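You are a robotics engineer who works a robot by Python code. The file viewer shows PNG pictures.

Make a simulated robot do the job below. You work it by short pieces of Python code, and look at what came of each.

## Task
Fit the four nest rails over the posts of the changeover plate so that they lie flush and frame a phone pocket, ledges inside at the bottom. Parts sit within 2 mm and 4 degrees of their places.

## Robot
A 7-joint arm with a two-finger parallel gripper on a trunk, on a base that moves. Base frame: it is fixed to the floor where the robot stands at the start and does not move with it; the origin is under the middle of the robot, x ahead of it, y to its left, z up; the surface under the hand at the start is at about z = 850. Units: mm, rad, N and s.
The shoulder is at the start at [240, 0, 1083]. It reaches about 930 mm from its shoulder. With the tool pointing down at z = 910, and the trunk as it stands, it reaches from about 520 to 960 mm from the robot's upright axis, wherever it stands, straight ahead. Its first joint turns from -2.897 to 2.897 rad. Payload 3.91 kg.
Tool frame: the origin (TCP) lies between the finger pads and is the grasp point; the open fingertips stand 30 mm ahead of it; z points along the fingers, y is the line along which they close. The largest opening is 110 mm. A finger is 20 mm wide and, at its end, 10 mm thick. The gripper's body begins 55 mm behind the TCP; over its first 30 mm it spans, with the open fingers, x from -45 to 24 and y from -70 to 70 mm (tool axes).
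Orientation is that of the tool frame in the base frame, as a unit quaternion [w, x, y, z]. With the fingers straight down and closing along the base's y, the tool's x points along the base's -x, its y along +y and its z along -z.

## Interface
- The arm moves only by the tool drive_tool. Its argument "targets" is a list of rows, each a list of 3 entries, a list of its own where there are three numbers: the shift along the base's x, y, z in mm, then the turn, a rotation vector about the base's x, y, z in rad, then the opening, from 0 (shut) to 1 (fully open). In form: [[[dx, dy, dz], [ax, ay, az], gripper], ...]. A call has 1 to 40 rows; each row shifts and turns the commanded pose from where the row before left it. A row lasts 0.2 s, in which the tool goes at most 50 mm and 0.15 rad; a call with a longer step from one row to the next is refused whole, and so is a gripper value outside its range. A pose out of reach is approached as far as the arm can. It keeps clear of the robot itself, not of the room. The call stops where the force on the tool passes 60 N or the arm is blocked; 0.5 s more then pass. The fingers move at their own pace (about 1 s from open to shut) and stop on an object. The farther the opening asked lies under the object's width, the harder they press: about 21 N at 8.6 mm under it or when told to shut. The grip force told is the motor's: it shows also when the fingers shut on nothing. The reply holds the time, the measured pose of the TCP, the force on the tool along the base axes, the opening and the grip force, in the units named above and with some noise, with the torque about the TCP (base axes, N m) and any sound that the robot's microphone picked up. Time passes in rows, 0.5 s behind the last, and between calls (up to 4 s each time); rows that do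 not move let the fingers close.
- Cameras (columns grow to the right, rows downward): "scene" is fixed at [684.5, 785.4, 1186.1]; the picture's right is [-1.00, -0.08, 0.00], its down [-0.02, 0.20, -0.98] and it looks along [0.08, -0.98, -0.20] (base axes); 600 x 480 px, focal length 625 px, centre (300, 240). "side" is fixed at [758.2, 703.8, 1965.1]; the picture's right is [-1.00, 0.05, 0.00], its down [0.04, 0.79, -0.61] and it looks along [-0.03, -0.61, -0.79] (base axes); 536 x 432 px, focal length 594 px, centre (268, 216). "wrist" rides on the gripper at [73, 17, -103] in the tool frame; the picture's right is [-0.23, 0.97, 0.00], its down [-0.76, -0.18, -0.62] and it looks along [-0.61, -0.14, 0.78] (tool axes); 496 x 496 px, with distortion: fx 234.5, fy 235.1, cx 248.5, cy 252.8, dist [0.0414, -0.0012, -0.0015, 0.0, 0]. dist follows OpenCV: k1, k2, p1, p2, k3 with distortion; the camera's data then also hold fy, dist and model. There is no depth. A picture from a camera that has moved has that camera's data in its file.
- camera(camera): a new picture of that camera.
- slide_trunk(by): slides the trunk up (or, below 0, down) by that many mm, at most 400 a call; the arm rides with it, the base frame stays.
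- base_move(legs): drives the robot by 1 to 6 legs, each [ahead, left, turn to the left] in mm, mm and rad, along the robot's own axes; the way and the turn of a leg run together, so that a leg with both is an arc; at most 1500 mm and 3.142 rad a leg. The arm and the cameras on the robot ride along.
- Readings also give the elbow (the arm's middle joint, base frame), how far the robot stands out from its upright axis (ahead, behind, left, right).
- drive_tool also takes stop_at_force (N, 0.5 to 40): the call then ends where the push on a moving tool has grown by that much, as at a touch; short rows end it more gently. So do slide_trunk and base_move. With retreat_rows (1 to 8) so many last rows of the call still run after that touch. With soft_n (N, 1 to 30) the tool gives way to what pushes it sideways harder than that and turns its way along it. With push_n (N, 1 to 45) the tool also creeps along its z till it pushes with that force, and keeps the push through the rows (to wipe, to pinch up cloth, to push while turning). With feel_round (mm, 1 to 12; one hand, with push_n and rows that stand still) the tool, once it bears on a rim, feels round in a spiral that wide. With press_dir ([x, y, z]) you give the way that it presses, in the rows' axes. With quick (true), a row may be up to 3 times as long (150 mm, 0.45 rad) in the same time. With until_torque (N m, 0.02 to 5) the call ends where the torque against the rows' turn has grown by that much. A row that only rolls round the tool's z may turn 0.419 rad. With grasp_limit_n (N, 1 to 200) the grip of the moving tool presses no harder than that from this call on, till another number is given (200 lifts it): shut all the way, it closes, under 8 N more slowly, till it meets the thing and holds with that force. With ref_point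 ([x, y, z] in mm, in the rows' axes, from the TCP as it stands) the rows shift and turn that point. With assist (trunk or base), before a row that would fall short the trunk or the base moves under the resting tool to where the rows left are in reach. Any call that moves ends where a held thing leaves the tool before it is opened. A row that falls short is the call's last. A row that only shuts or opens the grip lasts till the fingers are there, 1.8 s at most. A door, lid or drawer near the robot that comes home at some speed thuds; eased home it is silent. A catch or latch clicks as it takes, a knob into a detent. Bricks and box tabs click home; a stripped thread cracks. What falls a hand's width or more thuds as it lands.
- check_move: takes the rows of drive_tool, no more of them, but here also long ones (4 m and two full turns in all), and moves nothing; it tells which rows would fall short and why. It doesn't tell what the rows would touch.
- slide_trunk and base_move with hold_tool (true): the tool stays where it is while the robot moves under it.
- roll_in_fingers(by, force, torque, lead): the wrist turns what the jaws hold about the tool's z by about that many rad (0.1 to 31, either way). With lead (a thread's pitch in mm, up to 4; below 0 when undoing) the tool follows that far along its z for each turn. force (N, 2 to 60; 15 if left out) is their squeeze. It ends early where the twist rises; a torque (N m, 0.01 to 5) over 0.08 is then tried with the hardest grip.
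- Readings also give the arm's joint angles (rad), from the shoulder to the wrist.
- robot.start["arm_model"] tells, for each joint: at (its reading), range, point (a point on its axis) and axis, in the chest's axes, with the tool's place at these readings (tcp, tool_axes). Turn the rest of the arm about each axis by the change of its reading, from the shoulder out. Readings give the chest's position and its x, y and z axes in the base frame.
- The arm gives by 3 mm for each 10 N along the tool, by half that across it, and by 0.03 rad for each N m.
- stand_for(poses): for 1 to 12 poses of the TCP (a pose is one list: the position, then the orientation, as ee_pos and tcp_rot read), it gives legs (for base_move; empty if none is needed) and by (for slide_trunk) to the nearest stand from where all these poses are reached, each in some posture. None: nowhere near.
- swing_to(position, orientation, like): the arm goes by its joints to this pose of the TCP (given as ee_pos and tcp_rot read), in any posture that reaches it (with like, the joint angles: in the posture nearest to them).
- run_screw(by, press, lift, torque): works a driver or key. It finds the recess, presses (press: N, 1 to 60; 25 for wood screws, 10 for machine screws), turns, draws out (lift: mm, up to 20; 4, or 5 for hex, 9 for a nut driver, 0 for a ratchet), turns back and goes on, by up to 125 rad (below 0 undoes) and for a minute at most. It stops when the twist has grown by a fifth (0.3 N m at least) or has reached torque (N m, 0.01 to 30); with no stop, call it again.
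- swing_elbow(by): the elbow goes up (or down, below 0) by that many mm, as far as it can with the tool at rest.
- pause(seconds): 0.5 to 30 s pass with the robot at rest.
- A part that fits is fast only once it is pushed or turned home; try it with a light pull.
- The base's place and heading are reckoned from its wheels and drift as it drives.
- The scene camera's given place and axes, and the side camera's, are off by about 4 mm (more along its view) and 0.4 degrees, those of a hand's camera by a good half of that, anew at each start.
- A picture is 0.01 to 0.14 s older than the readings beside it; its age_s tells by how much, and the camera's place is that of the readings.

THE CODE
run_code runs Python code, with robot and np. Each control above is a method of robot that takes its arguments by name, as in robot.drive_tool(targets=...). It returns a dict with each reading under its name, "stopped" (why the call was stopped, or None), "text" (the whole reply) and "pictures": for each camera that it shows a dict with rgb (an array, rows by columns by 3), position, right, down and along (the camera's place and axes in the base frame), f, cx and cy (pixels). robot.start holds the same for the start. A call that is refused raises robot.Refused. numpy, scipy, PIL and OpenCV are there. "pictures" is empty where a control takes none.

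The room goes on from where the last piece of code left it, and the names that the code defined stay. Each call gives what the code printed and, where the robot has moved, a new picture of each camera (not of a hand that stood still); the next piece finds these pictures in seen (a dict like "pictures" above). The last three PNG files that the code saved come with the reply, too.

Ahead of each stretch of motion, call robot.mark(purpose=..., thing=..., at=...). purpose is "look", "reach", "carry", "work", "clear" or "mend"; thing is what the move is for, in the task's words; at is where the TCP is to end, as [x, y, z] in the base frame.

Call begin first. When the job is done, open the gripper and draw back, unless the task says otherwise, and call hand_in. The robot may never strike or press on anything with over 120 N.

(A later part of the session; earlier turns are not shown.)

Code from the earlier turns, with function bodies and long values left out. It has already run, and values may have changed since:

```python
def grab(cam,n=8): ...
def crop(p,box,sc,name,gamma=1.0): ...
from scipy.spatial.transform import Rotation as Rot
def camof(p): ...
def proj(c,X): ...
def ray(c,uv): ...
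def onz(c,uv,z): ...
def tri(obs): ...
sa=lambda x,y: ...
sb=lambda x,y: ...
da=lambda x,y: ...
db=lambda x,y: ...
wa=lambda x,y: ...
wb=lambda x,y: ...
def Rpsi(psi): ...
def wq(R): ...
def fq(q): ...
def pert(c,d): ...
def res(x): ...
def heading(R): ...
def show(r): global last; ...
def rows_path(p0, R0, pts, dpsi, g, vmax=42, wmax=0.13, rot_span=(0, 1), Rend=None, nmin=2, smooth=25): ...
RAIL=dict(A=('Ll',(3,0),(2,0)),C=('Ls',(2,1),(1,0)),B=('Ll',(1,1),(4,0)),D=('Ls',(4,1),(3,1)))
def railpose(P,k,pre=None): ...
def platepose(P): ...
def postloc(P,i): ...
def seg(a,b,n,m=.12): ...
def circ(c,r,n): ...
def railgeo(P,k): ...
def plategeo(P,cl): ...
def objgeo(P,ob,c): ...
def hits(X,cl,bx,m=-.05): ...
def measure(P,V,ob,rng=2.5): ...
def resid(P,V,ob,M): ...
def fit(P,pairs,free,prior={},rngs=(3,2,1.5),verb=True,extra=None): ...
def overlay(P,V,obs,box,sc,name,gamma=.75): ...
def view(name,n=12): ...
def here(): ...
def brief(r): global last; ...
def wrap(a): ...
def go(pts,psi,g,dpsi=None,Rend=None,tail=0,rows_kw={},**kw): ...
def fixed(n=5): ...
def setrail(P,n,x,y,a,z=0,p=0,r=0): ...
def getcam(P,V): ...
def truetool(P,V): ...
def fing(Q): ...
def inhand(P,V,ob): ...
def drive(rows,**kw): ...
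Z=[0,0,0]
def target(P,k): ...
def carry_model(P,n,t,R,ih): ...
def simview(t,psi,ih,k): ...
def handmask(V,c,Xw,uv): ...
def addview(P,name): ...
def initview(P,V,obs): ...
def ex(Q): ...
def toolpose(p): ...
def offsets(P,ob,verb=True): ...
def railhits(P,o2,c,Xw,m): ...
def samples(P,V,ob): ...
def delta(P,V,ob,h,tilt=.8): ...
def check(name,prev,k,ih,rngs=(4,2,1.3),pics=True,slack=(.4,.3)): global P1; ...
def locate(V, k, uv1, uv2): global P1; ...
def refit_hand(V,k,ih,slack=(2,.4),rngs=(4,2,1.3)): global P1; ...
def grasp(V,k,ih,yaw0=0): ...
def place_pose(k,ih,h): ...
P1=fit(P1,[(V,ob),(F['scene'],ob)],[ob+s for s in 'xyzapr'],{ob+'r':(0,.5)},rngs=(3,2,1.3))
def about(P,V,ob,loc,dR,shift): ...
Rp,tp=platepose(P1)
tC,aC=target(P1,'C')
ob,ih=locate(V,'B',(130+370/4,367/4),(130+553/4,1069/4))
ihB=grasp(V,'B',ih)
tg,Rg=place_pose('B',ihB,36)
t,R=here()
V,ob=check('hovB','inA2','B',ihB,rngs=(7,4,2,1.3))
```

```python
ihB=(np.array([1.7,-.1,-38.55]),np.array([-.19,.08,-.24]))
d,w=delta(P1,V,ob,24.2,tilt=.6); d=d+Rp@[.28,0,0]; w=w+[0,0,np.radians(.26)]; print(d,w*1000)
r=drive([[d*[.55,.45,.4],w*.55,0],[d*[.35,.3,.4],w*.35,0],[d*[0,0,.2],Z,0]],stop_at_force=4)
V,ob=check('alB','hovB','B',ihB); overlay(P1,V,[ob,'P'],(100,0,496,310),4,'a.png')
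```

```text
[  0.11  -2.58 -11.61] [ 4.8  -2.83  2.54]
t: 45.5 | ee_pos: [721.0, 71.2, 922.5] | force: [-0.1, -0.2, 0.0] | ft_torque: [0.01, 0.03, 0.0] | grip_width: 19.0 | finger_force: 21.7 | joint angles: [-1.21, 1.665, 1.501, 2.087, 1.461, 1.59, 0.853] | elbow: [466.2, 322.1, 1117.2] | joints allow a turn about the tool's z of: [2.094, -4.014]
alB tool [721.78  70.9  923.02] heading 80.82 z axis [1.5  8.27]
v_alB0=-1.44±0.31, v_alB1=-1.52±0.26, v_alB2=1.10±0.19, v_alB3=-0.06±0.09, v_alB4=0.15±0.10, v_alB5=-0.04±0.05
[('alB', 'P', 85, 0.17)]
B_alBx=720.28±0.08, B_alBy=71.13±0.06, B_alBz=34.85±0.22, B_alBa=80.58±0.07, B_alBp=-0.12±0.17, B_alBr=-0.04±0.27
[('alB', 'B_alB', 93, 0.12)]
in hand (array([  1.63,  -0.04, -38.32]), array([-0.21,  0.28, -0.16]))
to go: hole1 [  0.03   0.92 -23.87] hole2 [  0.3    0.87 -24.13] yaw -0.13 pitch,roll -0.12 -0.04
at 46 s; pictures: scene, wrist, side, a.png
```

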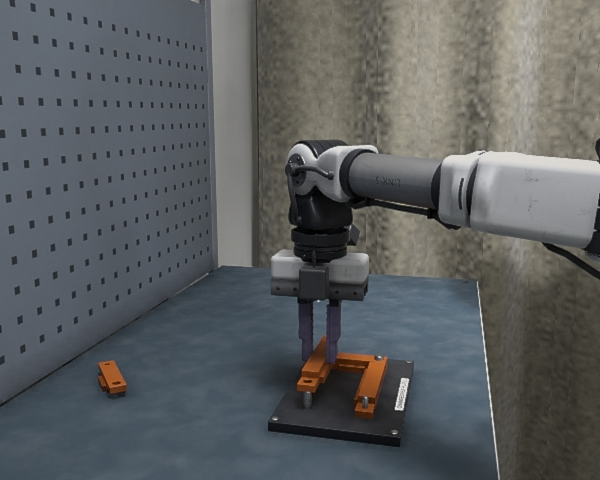

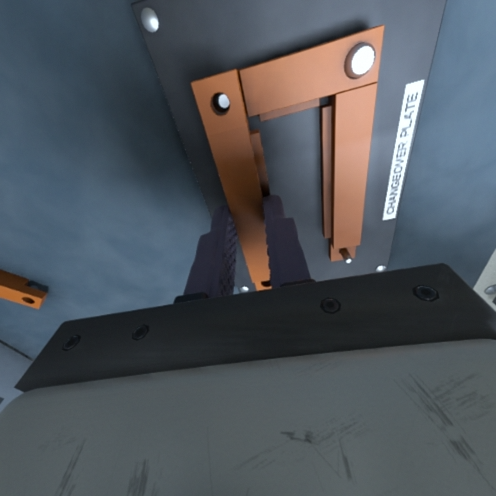

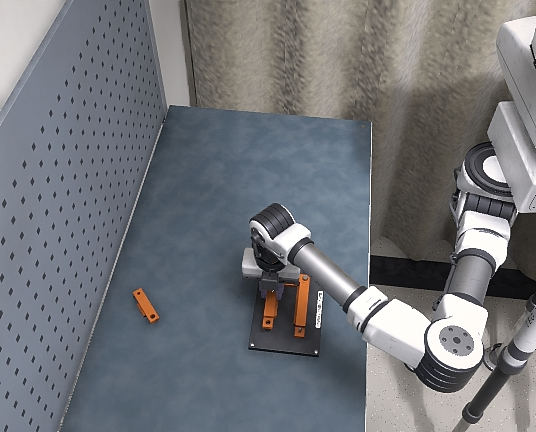

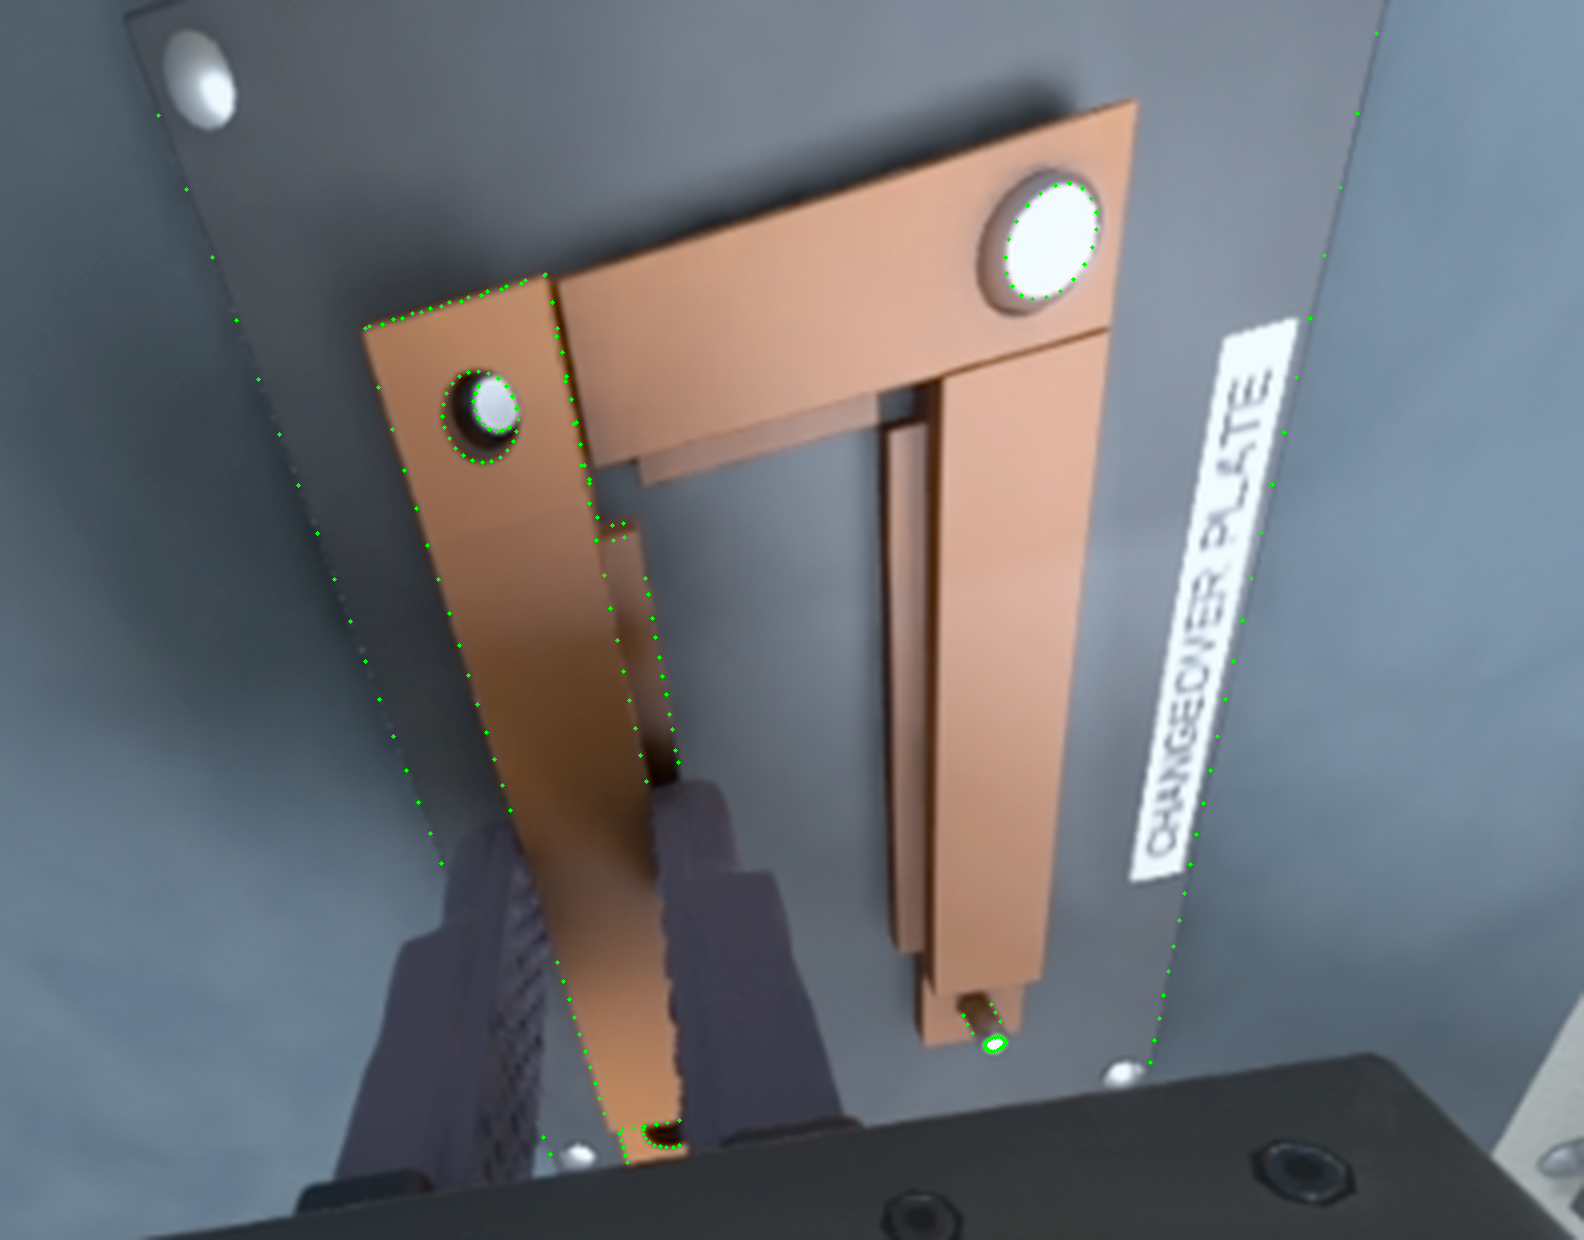

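```python
def offsets(P,ob,verb=True):
    k=ob[0]; R,t=railpose(P,k,ob); Rp,tp=platepose(P); L=P[RAIL[k][0]]/2
    e=[Rp@postloc(P,RAIL[k][j][0])+tp-(R@[s*L,0,0]+t) for j,s in((1,-1),(2,1))]
    da=wrap(target(P,k)[1]-P[ob+'a'])
    if verb: print('to go (plate axes): hole1',Rp.T@e[0],'hole2',Rp.T@e[1],'yaw',round(da,2),'pitch,roll',round(P[ob+'p'],2),round(P[ob+'r'],2))
    return (e[0]+e[1])/2,da
e=Rp@[.25,.55,0]
r=drive([[e+[0,0,-1.2],[0,0,.0022],0],[[0,0,-1.8],Z,0],[[0,0,-2],Z,0]],stop_at_force=3.5)
V,ob=check('alB2','alB','B',ihB,slack=(.4,.6)); overlay(P1,V,[ob,'P'],(170,50,330,300),5,'a.png')
```

```text
t: 46.5 | ee_pos: [722.4, 71.1, 919.5] | force: [-0.2, -0.9, -0.3] | ft_torque: [0.02, 0.0, -0.02] | grip_width: 19.0 | finger_force: 20.8 | joint angles: [-1.208, 1.66, 1.508, 2.084, 1.468, 1.587, 0.853] | elbow: [465.1, 324.1, 1117.4] | joints allow a turn about the tool's z of: [2.094, -4.014]
alB2 tool [721.82  70.81 921.51] heading 80.8 z axis [-0.27  7.47]
v_alB20=-0.76±0.28, v_alB21=-1.51±0.24, v_alB22=-1.16±0.17, v_alB23=-0.05±0.08, v_alB24=0.13±0.09, v_alB25=-0.05±0.05
[('alB2', 'P', 93, 0.15)]
B_alB2x=720.94±0.10, B_alB2y=71.03±0.07, B_alB2z=31.20±0.23, B_alB2a=80.51±0.07, B_alB2p=0.04±0.20, B_alB2r=0.26±0.42
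[('alB2', 'B_alB2', 94, 0.13)]
in hand (array([  1.61,   0.02, -38.2 ]), array([-0.24,  0.39,  0.06]))
to go (plate axes): hole1 [ -0.72   0.9  -20.39] hole2 [ -0.58   0.9  -20.3 ] yaw -0.06 pitch,roll 0.04 0.26
at 47 s; pictures: scene, wrist, side, a.png
```

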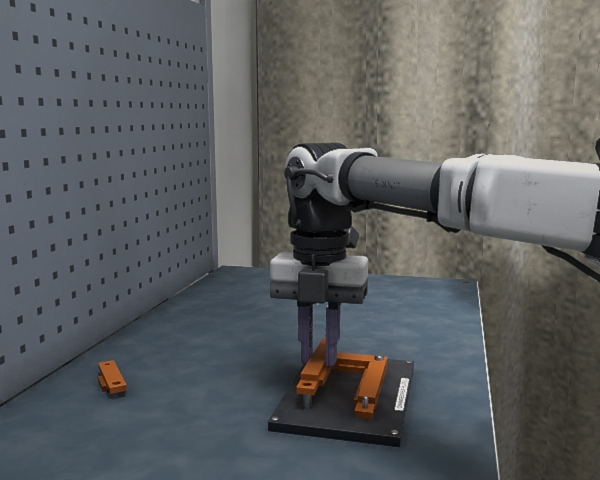

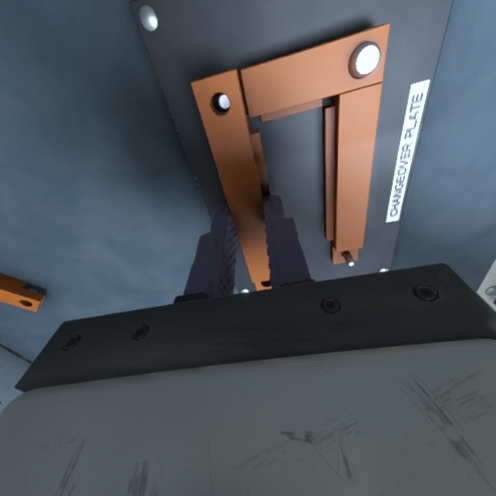

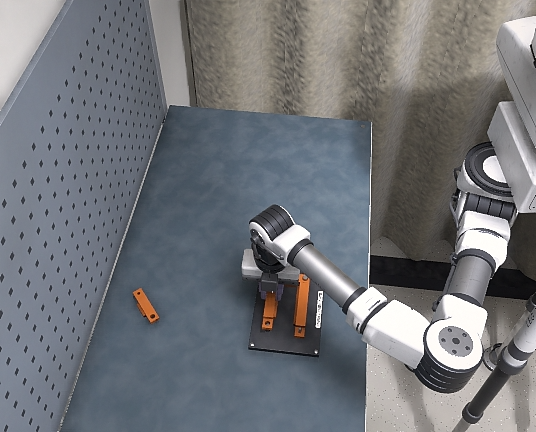

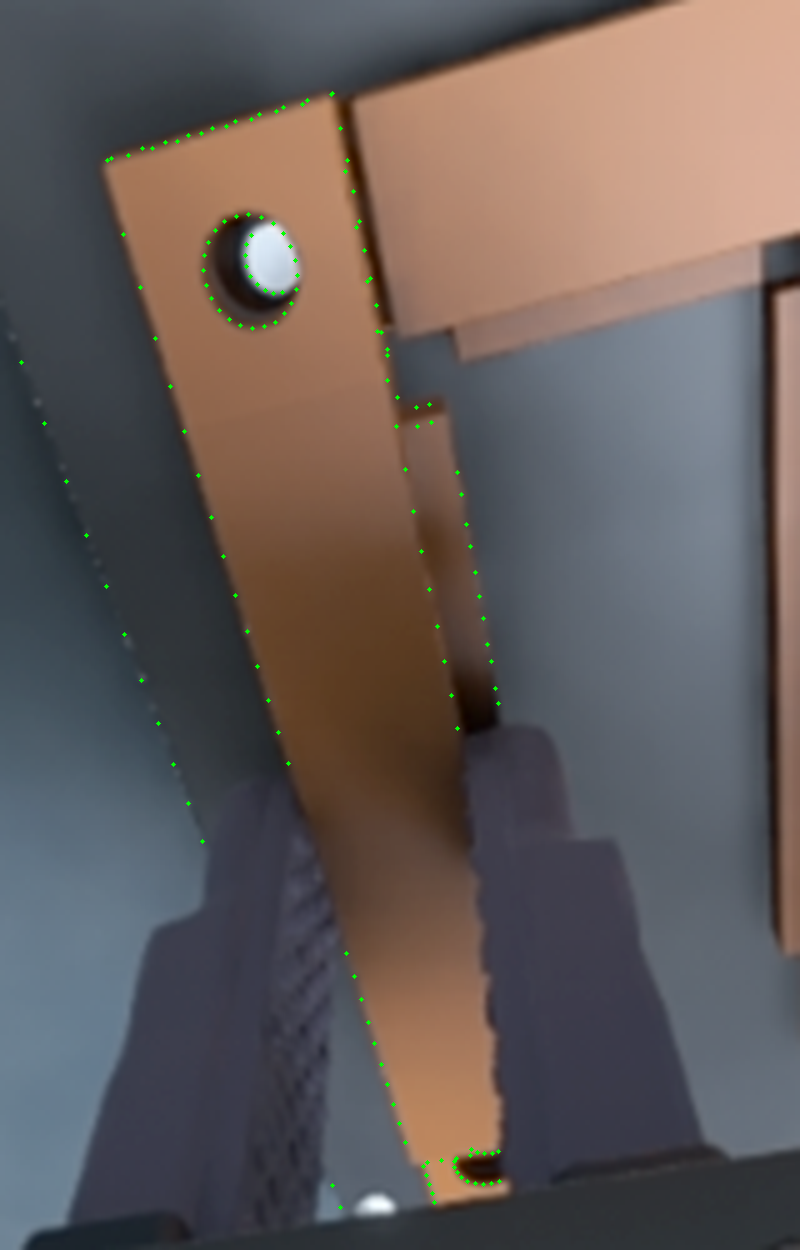

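```python
e=Rp@[-.2,.6,0]
r=drive([[e+[0,0,-.6],[0,0,.002],0],[[0,0,-2.2],Z,0],[[0,0,-2.5],Z,0]],stop_at_force=3.5)
V,ob=check('alB3','alB2','B',ihB,slack=(.4,.6)); overlay(P1,V,[ob,'P'],(170,50,330,300),5,'a.png')
```

```text
t: 47.4 | ee_pos: [721.4, 71.0, 916.6] | force: [1.0, 1.9, 0.1] | ft_torque: [0.14, -0.06, -0.07] | grip_width: 19.0 | finger_force: 21.4 | joint angles: [-1.21, 1.658, 1.517, 2.091, 1.48, 1.581, 0.85] | elbow: [464.5, 325.4, 1115.4] | joints allow a turn about the tool's z of: [2.094, -3.84]
alB3 tool [721.12  71.34 916.15] heading 80.77 z axis [ 5.18 12.82]
v_alB30=-1.02±0.27, v_alB31=-1.66±0.22, v_alB32=0.17±0.15, v_alB33=-0.07±0.08, v_alB34=0.19±0.09, v_alB35=-0.07±0.05
[('alB3', 'P', 95, 0.14)]
B_alB3x=720.07±0.10, B_alB3y=71.57±0.07, B_alB3z=26.95±0.23, B_alB3a=80.50±0.07, B_alB3p=-0.31±0.21, B_alB3r=-0.00±0.46
[('alB3', 'B_alB3', 92, 0.14)]
in hand (array([  1.62,  -0.05, -38.42]), array([-0.21,  0.36, -0.01]))
to go (plate axes): hole1 [  0.25   0.51 -15.77] hole2 [  0.35   0.52 -16.43] yaw -0.05 pitch,roll -0.31 -0.0
at 47 s; pictures: scene, wrist, side, a.png
```

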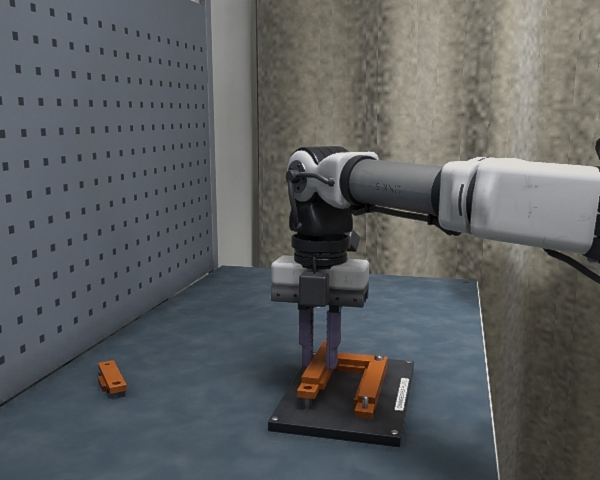

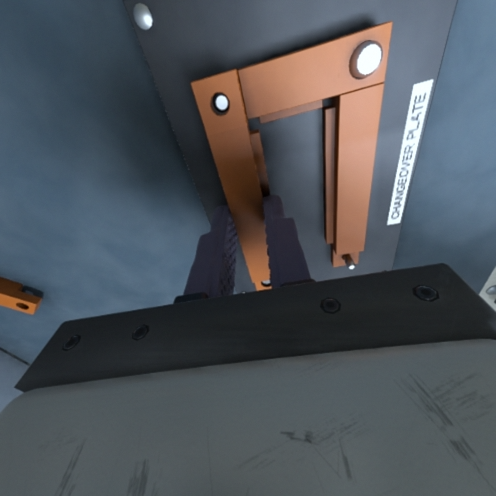

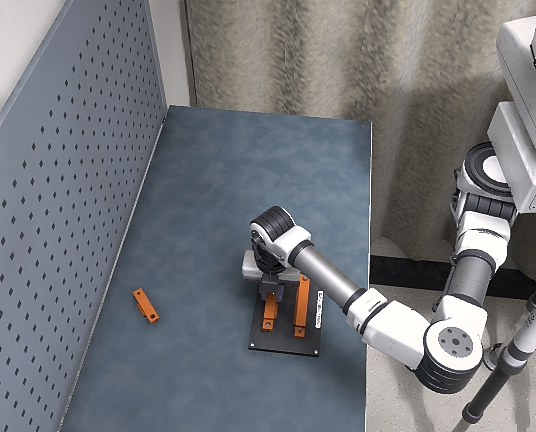

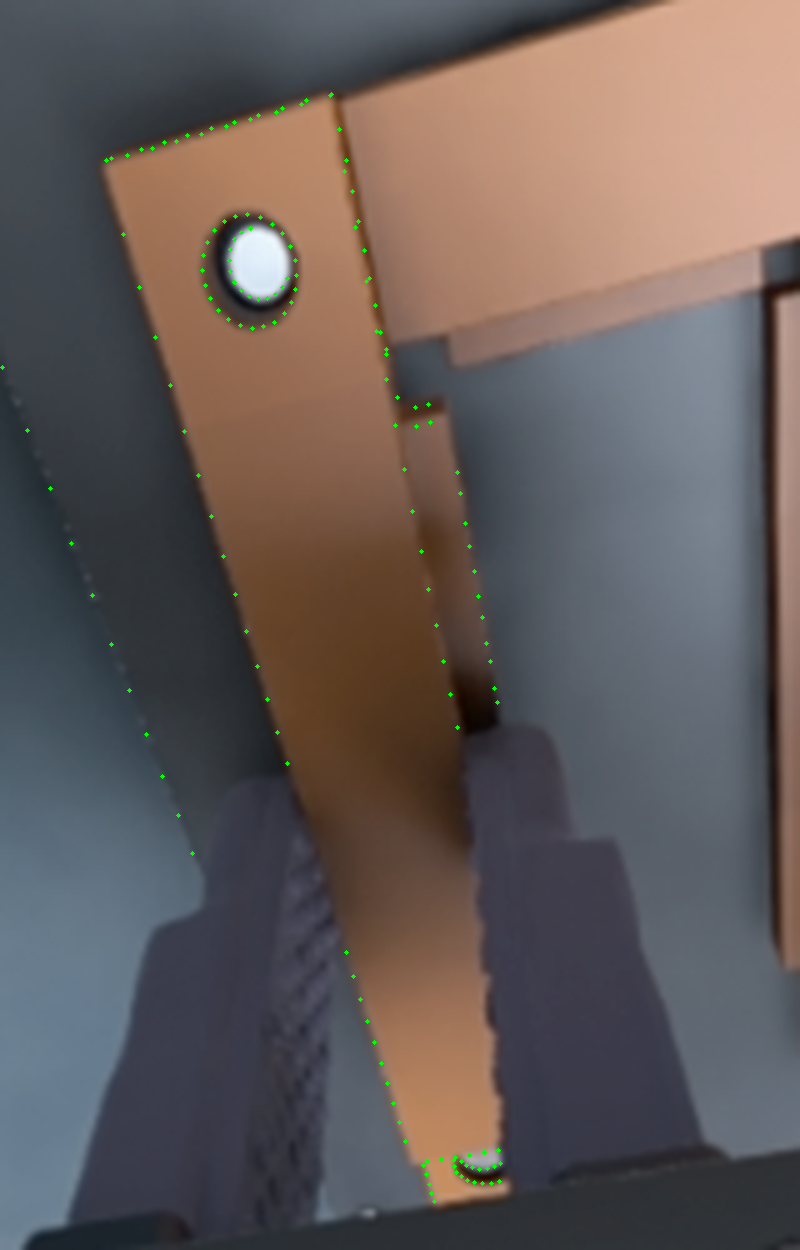

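```python
robot.mark(purpose='work',thing='second long nest rail',at=[721,71,901])
e=Rp@[.35,.7,0]
r=drive([[e+[0,0,-1.],[-.001,0,.001],0],[[0,0,-2],Z,0],[[0,0,-2],Z,0]],stop_at_force=4)
V,ob=check('alB4','alB3','B',ihB,slack=(.4,.6)); overlay(P1,V,[ob,'P'],(170,50,330,300),5,'a.png')
```

```text
t: 48.3 | ee_pos: [722.1, 71.9, 910.1] | force: [-0.2, 2.9, 2.8] | ft_torque: [0.01, 0.01, -0.2] | grip_width: 19.0 | finger_force: 21.0 | joint angles: [-1.213, 1.648, 1.529, 2.091, 1.491, 1.571, 0.852] | elbow: [461.6, 323.7, 1108.7] | joints allow a turn about the tool's z of: [2.094, -3.84]
alB4 tool [720.83  71.25 909.78] heading 80.9 z axis [4.82 3.54]
v_alB40=-0.52±0.26, v_alB41=-1.35±0.20, v_alB42=0.30±0.15, v_alB43=-0.03±0.08, v_alB44=0.18±0.09, v_alB45=0.00±0.04
[('alB4', 'P', 96, 0.16)]
B_alB4x=720.39±0.10, B_alB4y=71.58±0.08, B_alB4z=20.76±0.24, B_alB4a=80.69±0.07, B_alB4p=-0.18±0.25, B_alB4r=-0.33±0.45
[('alB4', 'B_alB4', 83, 0.11)]
in hand (array([  1.66,  -0.12, -38.36]), array([-0.21,  0.  , -0.26]))
to go (plate axes): hole1 [-0.27  0.45 -9.71] hole2 [  0.25   0.45 -10.11] yaw -0.24 pitch,roll -0.18 -0.33
at 48 s; pictures: scene, wrist, side, a.png
```

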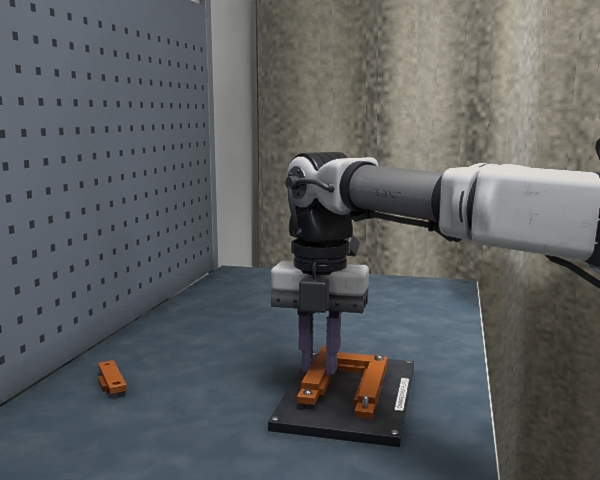

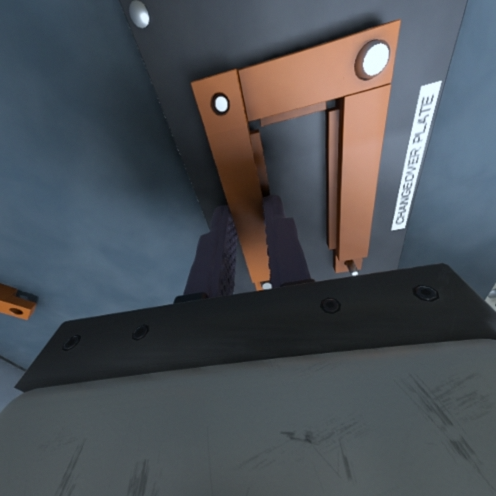

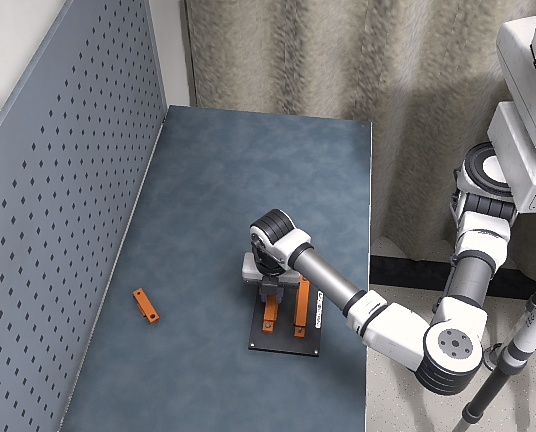

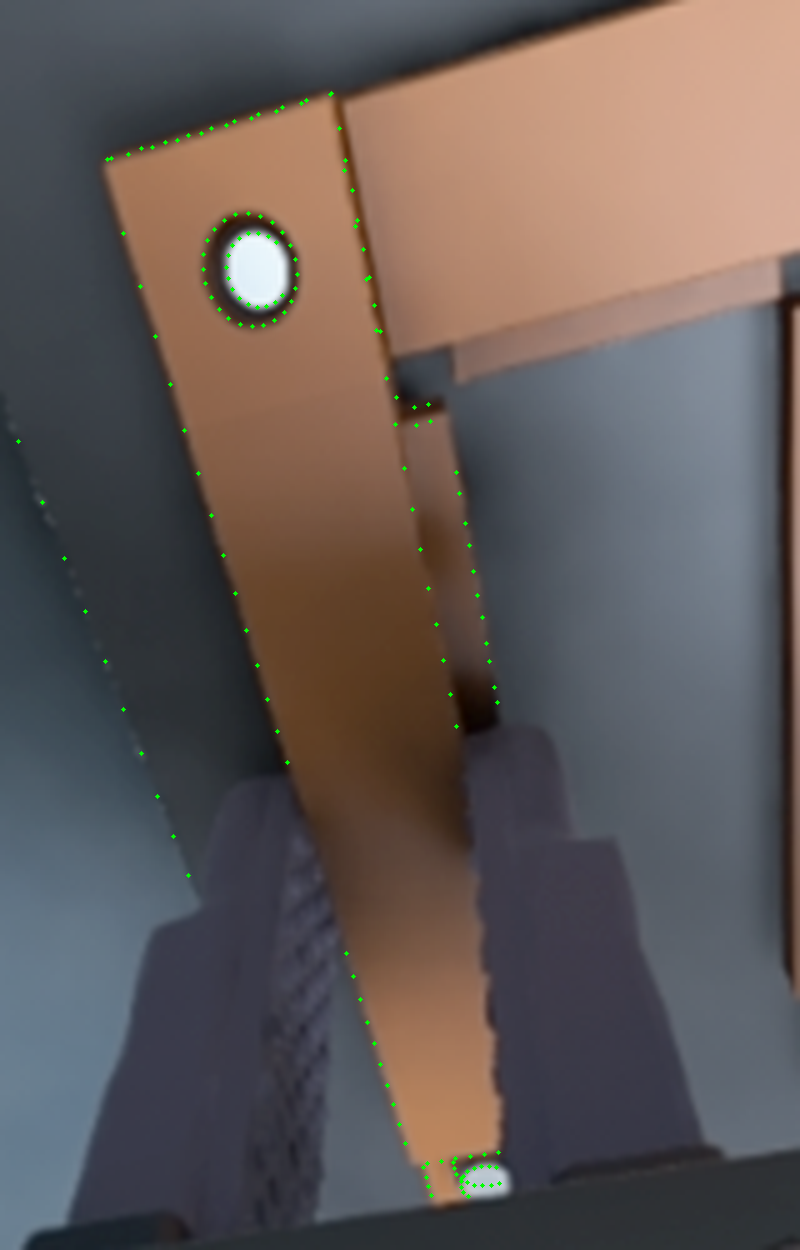

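```python
e=Rp@[.2,.9,0]
r=drive([[e+[0,0,-.1],[0,0,-.001],0],[[0,0,-1.8],Z,0],[[0,0,-2.2],Z,0]],stop_at_force=6)
V,ob=check('alB5','alB4','B',ihB,slack=(.4,.6),pics=False)
h=P1[ob+'z']-P1['th']
if not r['stopped'] and h<7.8:
    rem=h-1.2+3.0
    r=drive([[[0,0,-rem*.45],Z,0],[[0,0,-rem*.35],Z,0],[[0,0,-rem*.2],Z,0]],stop_at_force=15)
    V,ob=check('inB','alB5','B',ihB,slack=(.4,.6),pics=False)
crop(V,(150,0,430,300),4,'a.png',.8)
F=fixed(); crop(F['scene'],(280,335,405,425),10,'b.png',.6)
```

```text
t: 49.2 | ee_pos: [721.5, 73.3, 908.2] | force: [0.7, 2.1, 6.0] | ft_torque: [-0.14, 0.08, -0.1] | grip_width: 19.1 | finger_force: 21.3 | joint angles: [-1.215, 1.642, 1.532, 2.089, 1.492, 1.566, 0.853] | elbow: [463.8, 326.1, 1110.5] | joints allow a turn about the tool's z of: [2.094, -3.84]
alB5 tool [720.1   71.76 908.73] heading 81.19 z axis [ 4.05 -2.68]
v_alB50=0.18±0.25, v_alB51=-1.56±0.22, v_alB52=-0.09±0.15, v_alB53=0.01±0.08, v_alB54=0.14±0.09, v_alB55=-0.13±0.05
[('alB5', 'P', 88, 0.15)]
B_alB5x=720.41±0.10, B_alB5y=71.71±0.08, B_alB5z=19.15±0.23, B_alB5a=80.75±0.07, B_alB5p=1.00±0.24, B_alB5r=-0.25±0.45
[('alB5', 'B_alB5', 87, 0.11)]
in hand (array([  1.61,  -0.13, -38.52]), array([-0.31,  0.87, -0.14]))
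to go (plate axes): hole1 [-0.33  0.31 -9.37] hole2 [ 0.31  0.33 -7.22] yaw -0.3 pitch,roll 1.0 -0.25
at 49 s; pictures: scene, wrist, side, a.png, b.png
```

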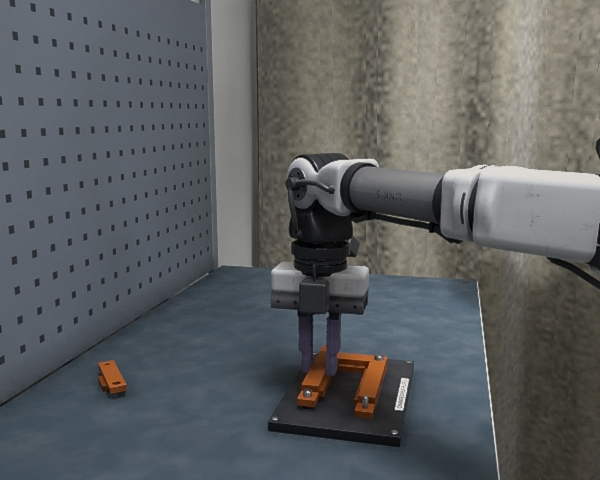

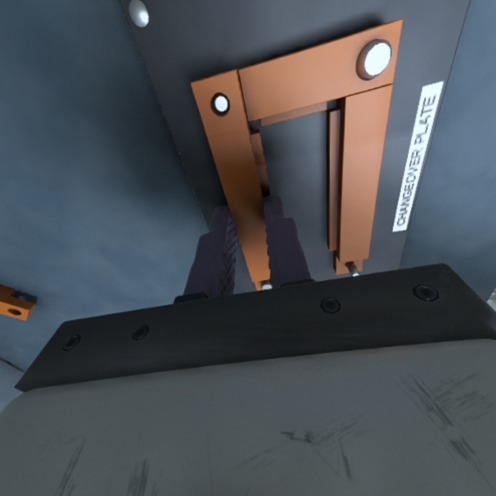

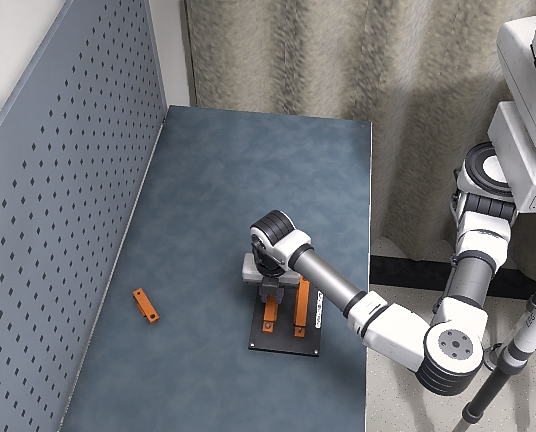

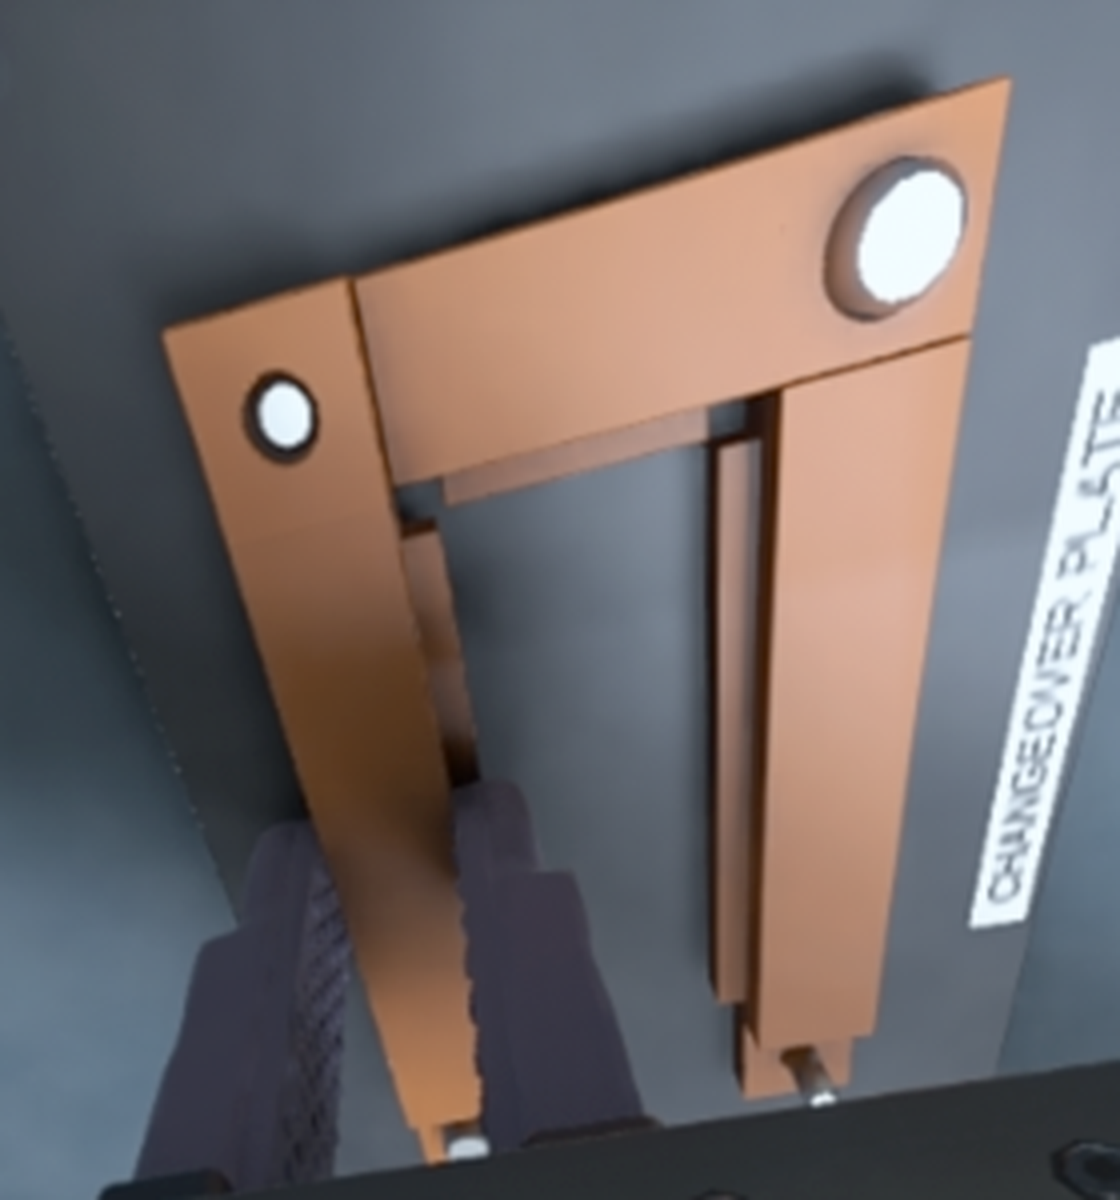

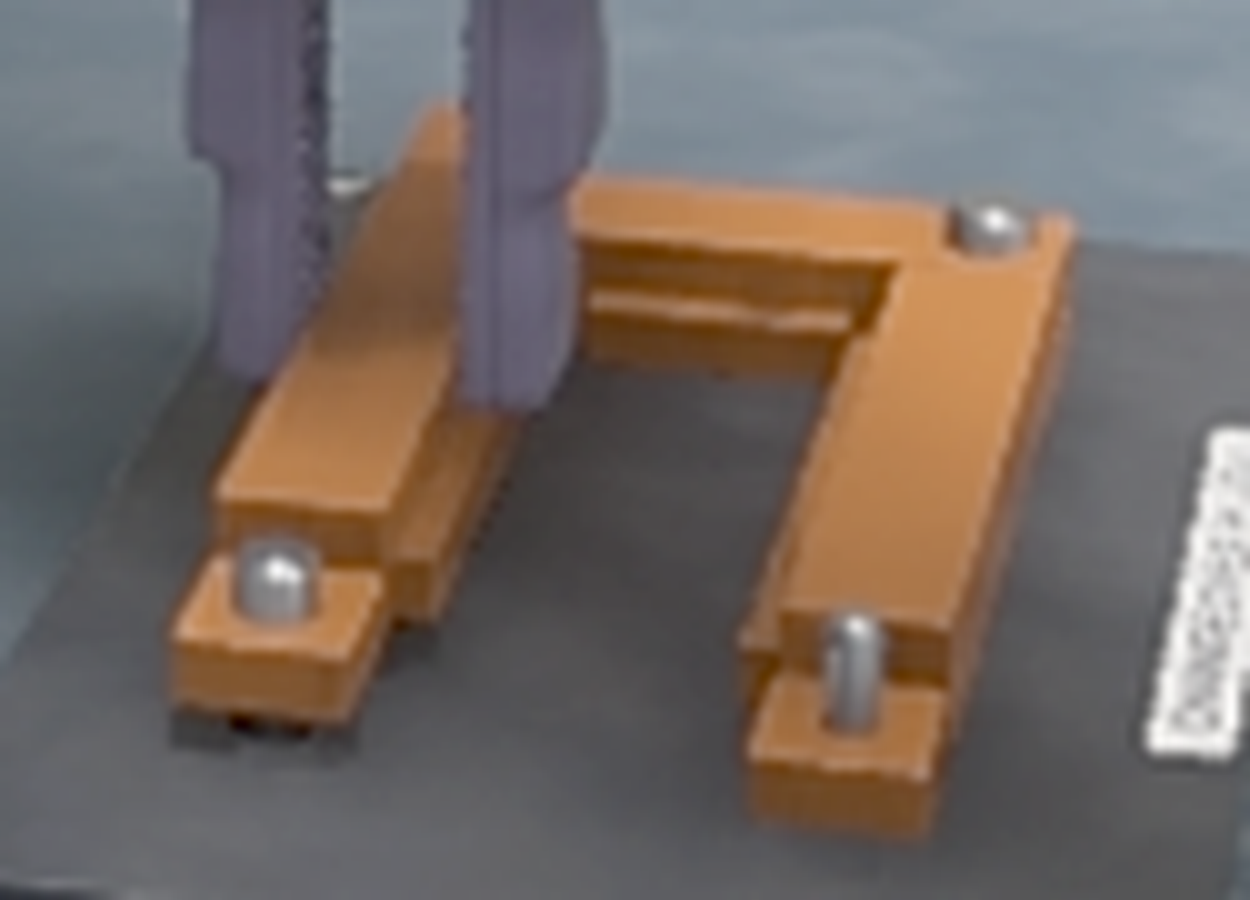

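```python
robot.mark(purpose='mend',thing='second long nest rail',at=[721,73,910.5])
e=Rp@[.1,1.2,0]
r=drive([[e*.3+[0,0,2.2],[.002,0,-.002],0],[e*.7+[0,0,1.0],[.002,0,-.001],0]])
ihB=inhand(P1,V,ob)
V,ob=check('alB6','alB5','B',ihB,slack=(.4,.6),pics=False)
```

```text
t: 49.8 | ee_pos: [721.5, 73.6, 908.3] | force: [1.5, -3.1, -1.8] | ft_torque: [-0.05, -0.03, -0.01] | grip_width: 19.0 | finger_force: 21.2 | joint angles: [-1.215, 1.646, 1.532, 2.091, 1.492, 1.567, 0.853] | elbow: [461.2, 325.1, 1108.6] | joints allow a turn about the tool's z of: [2.094, -4.014]
alB6 tool [720.37  71.26 908.95] heading 81.07 z axis [3.37 3.67]
v_alB60=-0.06±0.24, v_alB61=-1.01±0.21, v_alB62=-0.64±0.14, v_alB63=-0.03±0.08, v_alB64=0.15±0.09, v_alB65=-0.11±0.04
[('alB6', 'P', 88, 0.09)]
B_alB6x=720.38±0.11, B_alB6y=71.80±0.08, B_alB6z=18.89±0.23, B_alB6a=80.58±0.07, B_alB6p=1.30±0.22, B_alB6r=-0.02±0.46
[('alB6', 'B_alB6', 87, 0.15)]
in hand (array([  1.52,  -0.13, -38.46]), array([-0.38,  1.49, -0.01]))
to go (plate axes): hole1 [-0.11  0.22 -9.44] hole2 [ 0.18  0.25 -6.64] yaw -0.13 pitch,roll 1.3 -0.02
at 50 s; pictures: scene, wrist, side
```

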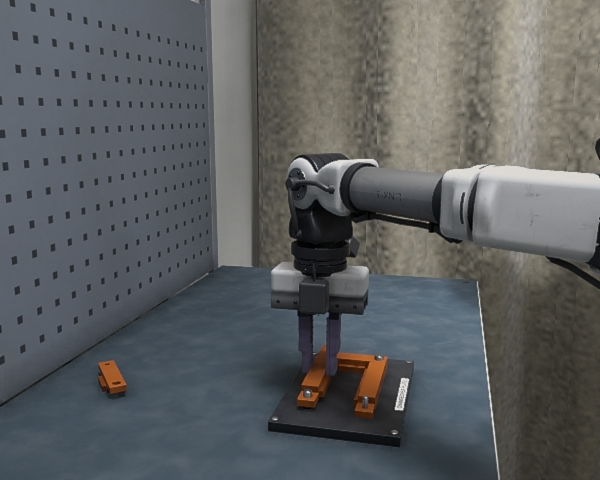

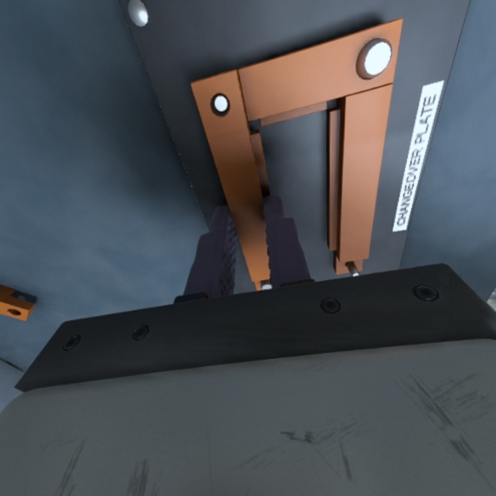

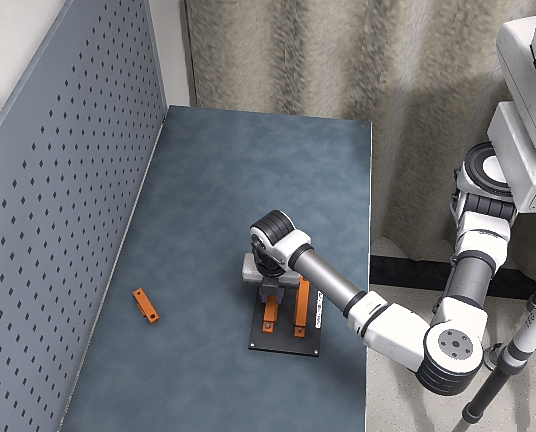

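```python
Rr,tr=railpose(P1,'B',ob)
dR=Rot.from_rotvec(-np.radians(1.25)*Rr[:,1])
d=about(P1,V,ob,[-P1['Ll']/2,0,6],dR,Rp@[.4,0,0]); w=dR.as_rotvec(); print(d,w)
r=drive([[d*.5,w*.5,0],[d*.5,w*.5,0]])
ihB=inhand(P1,V,ob)
V,ob=check('alB7','alB6','B',ihB,slack=(.4,.6),pics=False)
```

```text
[ 0.28 -0.75  1.3 ] [ 0.02 -0.    0.  ]
t: 50.5 | ee_pos: [722.5, 71.2, 909.4] | force: [0.7, -1.2, -0.7] | ft_torque: [-0.08, -0.04, -0.04] | grip_width: 19.0 | finger_force: 21.3 | joint angles: [-1.204, 1.658, 1.532, 2.093, 1.494, 1.576, 0.843] | elbow: [464.6, 323.4, 1112.2] | joints allow a turn about the tool's z of: [2.094, -3.84]
alB7 tool [721.39  72.08 910.45] heading 80.95 z axis [ 4.09 23.18]
v_alB70=-0.91±0.25, v_alB71=-2.15±0.21, v_alB72=-0.02±0.14, v_alB73=-0.03±0.08, v_alB74=0.23±0.09, v_alB75=-0.01±0.04
[('alB7', 'P', 102, 0.12)]
B_alB7x=720.29±0.10, B_alB7y=72.20±0.09, B_alB7z=21.32±0.23, B_alB7a=80.54±0.07, B_alB7p=0.26±0.23, B_alB7r=0.29±0.45
[('alB7', 'B_alB7', 89, 0.15)]
in hand (array([  1.48,  -0.06, -38.19]), array([-0.4 ,  1.55,  0.08]))
to go (plate axes): hole1 [  0.09  -0.15 -10.75] hole2 [  0.28  -0.15 -10.19] yaw -0.09 pitch,roll 0.26 0.29
at 50 s; pictures: scene, wrist, side
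```

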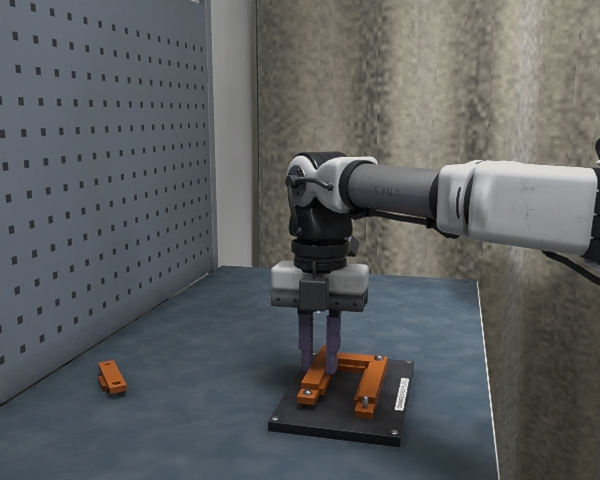

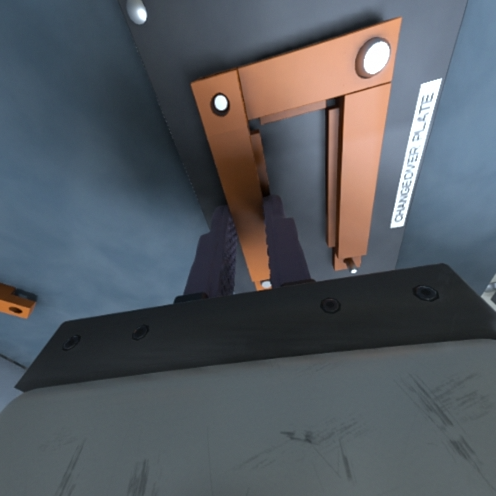

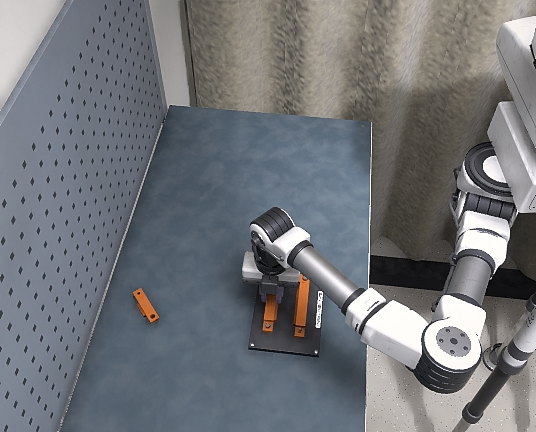

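```python
robot.mark(purpose='work',thing='second long nest rail',at=[721.5,72,901])
e=Rp@[.5,.6,0]
r=drive([[e+[0,0,-.4],[0,0,.001],0],[[0,0,-1.8],Z,0],[[0,0,-2.0],Z,0]],stop_at_force=6)
V,ob=check('alB8','alB7','B',ihB,slack=(.4,.6),pics=False)
h=P1[ob+'z']-P1['th']
if not r['stopped'] and h+61.7*np.radians(P1[ob+'p'])<8.3:
    rem=h-1.2+2.6
    r=drive([[[0,0,-rem*.45],Z,0],[[0,0,-rem*.35],Z,0],[[0,0,-rem*.2],Z,0]],stop_at_force=15)
    V,ob=check('inB','alB8','B',ihB,slack=(.4,.6),pics=False)
crop(V,(150,0,430,300),4,'a.png',.8)
F=fixed(); crop(F['scene'],(280,335,405,425),10,'b.png',.6)
```

```text
t: 51.5 | ee_pos: [723.2, 71.8, 905.4] | force: [-1.9, -3.0, 1.0] | ft_torque: [-0.11, 0.07, -0.07] | grip_width: 19.0 | finger_force: 20.6 | joint angles: [-1.204, 1.651, 1.543, 2.089, 1.501, 1.571, 0.85] | elbow: [463.9, 324.4, 1113.0] | joints allow a turn about the tool's z of: [2.094, -3.84]
alB8 tool [720.63  70.08 906.29] heading 80.82 z axis [ 0.98 17.9 ]
v_alB80=0.01±0.27, v_alB81=-1.19±0.28, v_alB82=0.91±0.18, v_alB83=-0.03±0.09, v_alB84=0.26±0.09, v_alB85=-0.09±0.07
[('alB8', 'P', 75, 0.31)]
B_alB8x=720.35±0.11, B_alB8y=70.95±0.08, B_alB8z=17.83±0.24, B_alB8a=80.39±0.07, B_alB8p=0.45±0.23, B_alB8r=0.22±0.46
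[('alB8', 'B_alB8', 92, 0.14)]
in hand (array([  1.49,  -0.15, -38.43]), array([-0.34,  1.4 , -0.14]))
to go (plate axes): hole1 [-0.02  1.07 -7.46] hole2 [-0.14  1.08 -6.5 ] yaw 0.06 pitch,roll 0.45 0.22
t: 52.3 | ee_pos: [722.1, 70.5, 902.0] | force: [-1.5, -2.2, 8.7] | ft_torque: [-0.14, 0.13, -0.09] | grip_width: 19.0 | finger_force: 21.0 | joint angles: [-1.203, 1.644, 1.553, 2.089, 1.511, 1.564, 0.848] | elbow: [468.7, 326.6, 1110.7] | joints allow a turn about the tool's z of: [2.094, -3.84]
inB tool [721.69  71.57 900.09] heading 80.76 z axis [ 1.88 19.03]
v_inB0=-0.61±0.25, v_inB1=-1.57±0.26, v_inB2=1.07±0.19, v_inB3=-0.01±0.10, v_inB4=0.28±0.09, v_inB5=-0.02±0.06
[('inB', 'P', 76, 0.14)]
B_inBx=720.57±0.11, B_inBy=72.05±0.09, B_inBz=12.21±0.25, B_inBa=80.13±0.08, B_inBp=1.10±0.26, B_inBr=0.40±0.46
[('inB', 'B_inB', 77, 0.21)]
in hand (array([  1.36,   0.02, -38.02]), array([-0.62,  2.14,  0.04]))
to go (plate axes): hole1 [ 0.23 -0.05 -2.55] hole2 [-0.46 -0.03 -0.17] yaw 0.32 pitch,roll 1.1 0.4
at 52 s; pictures: scene, wrist, side, a.png, b.png
```

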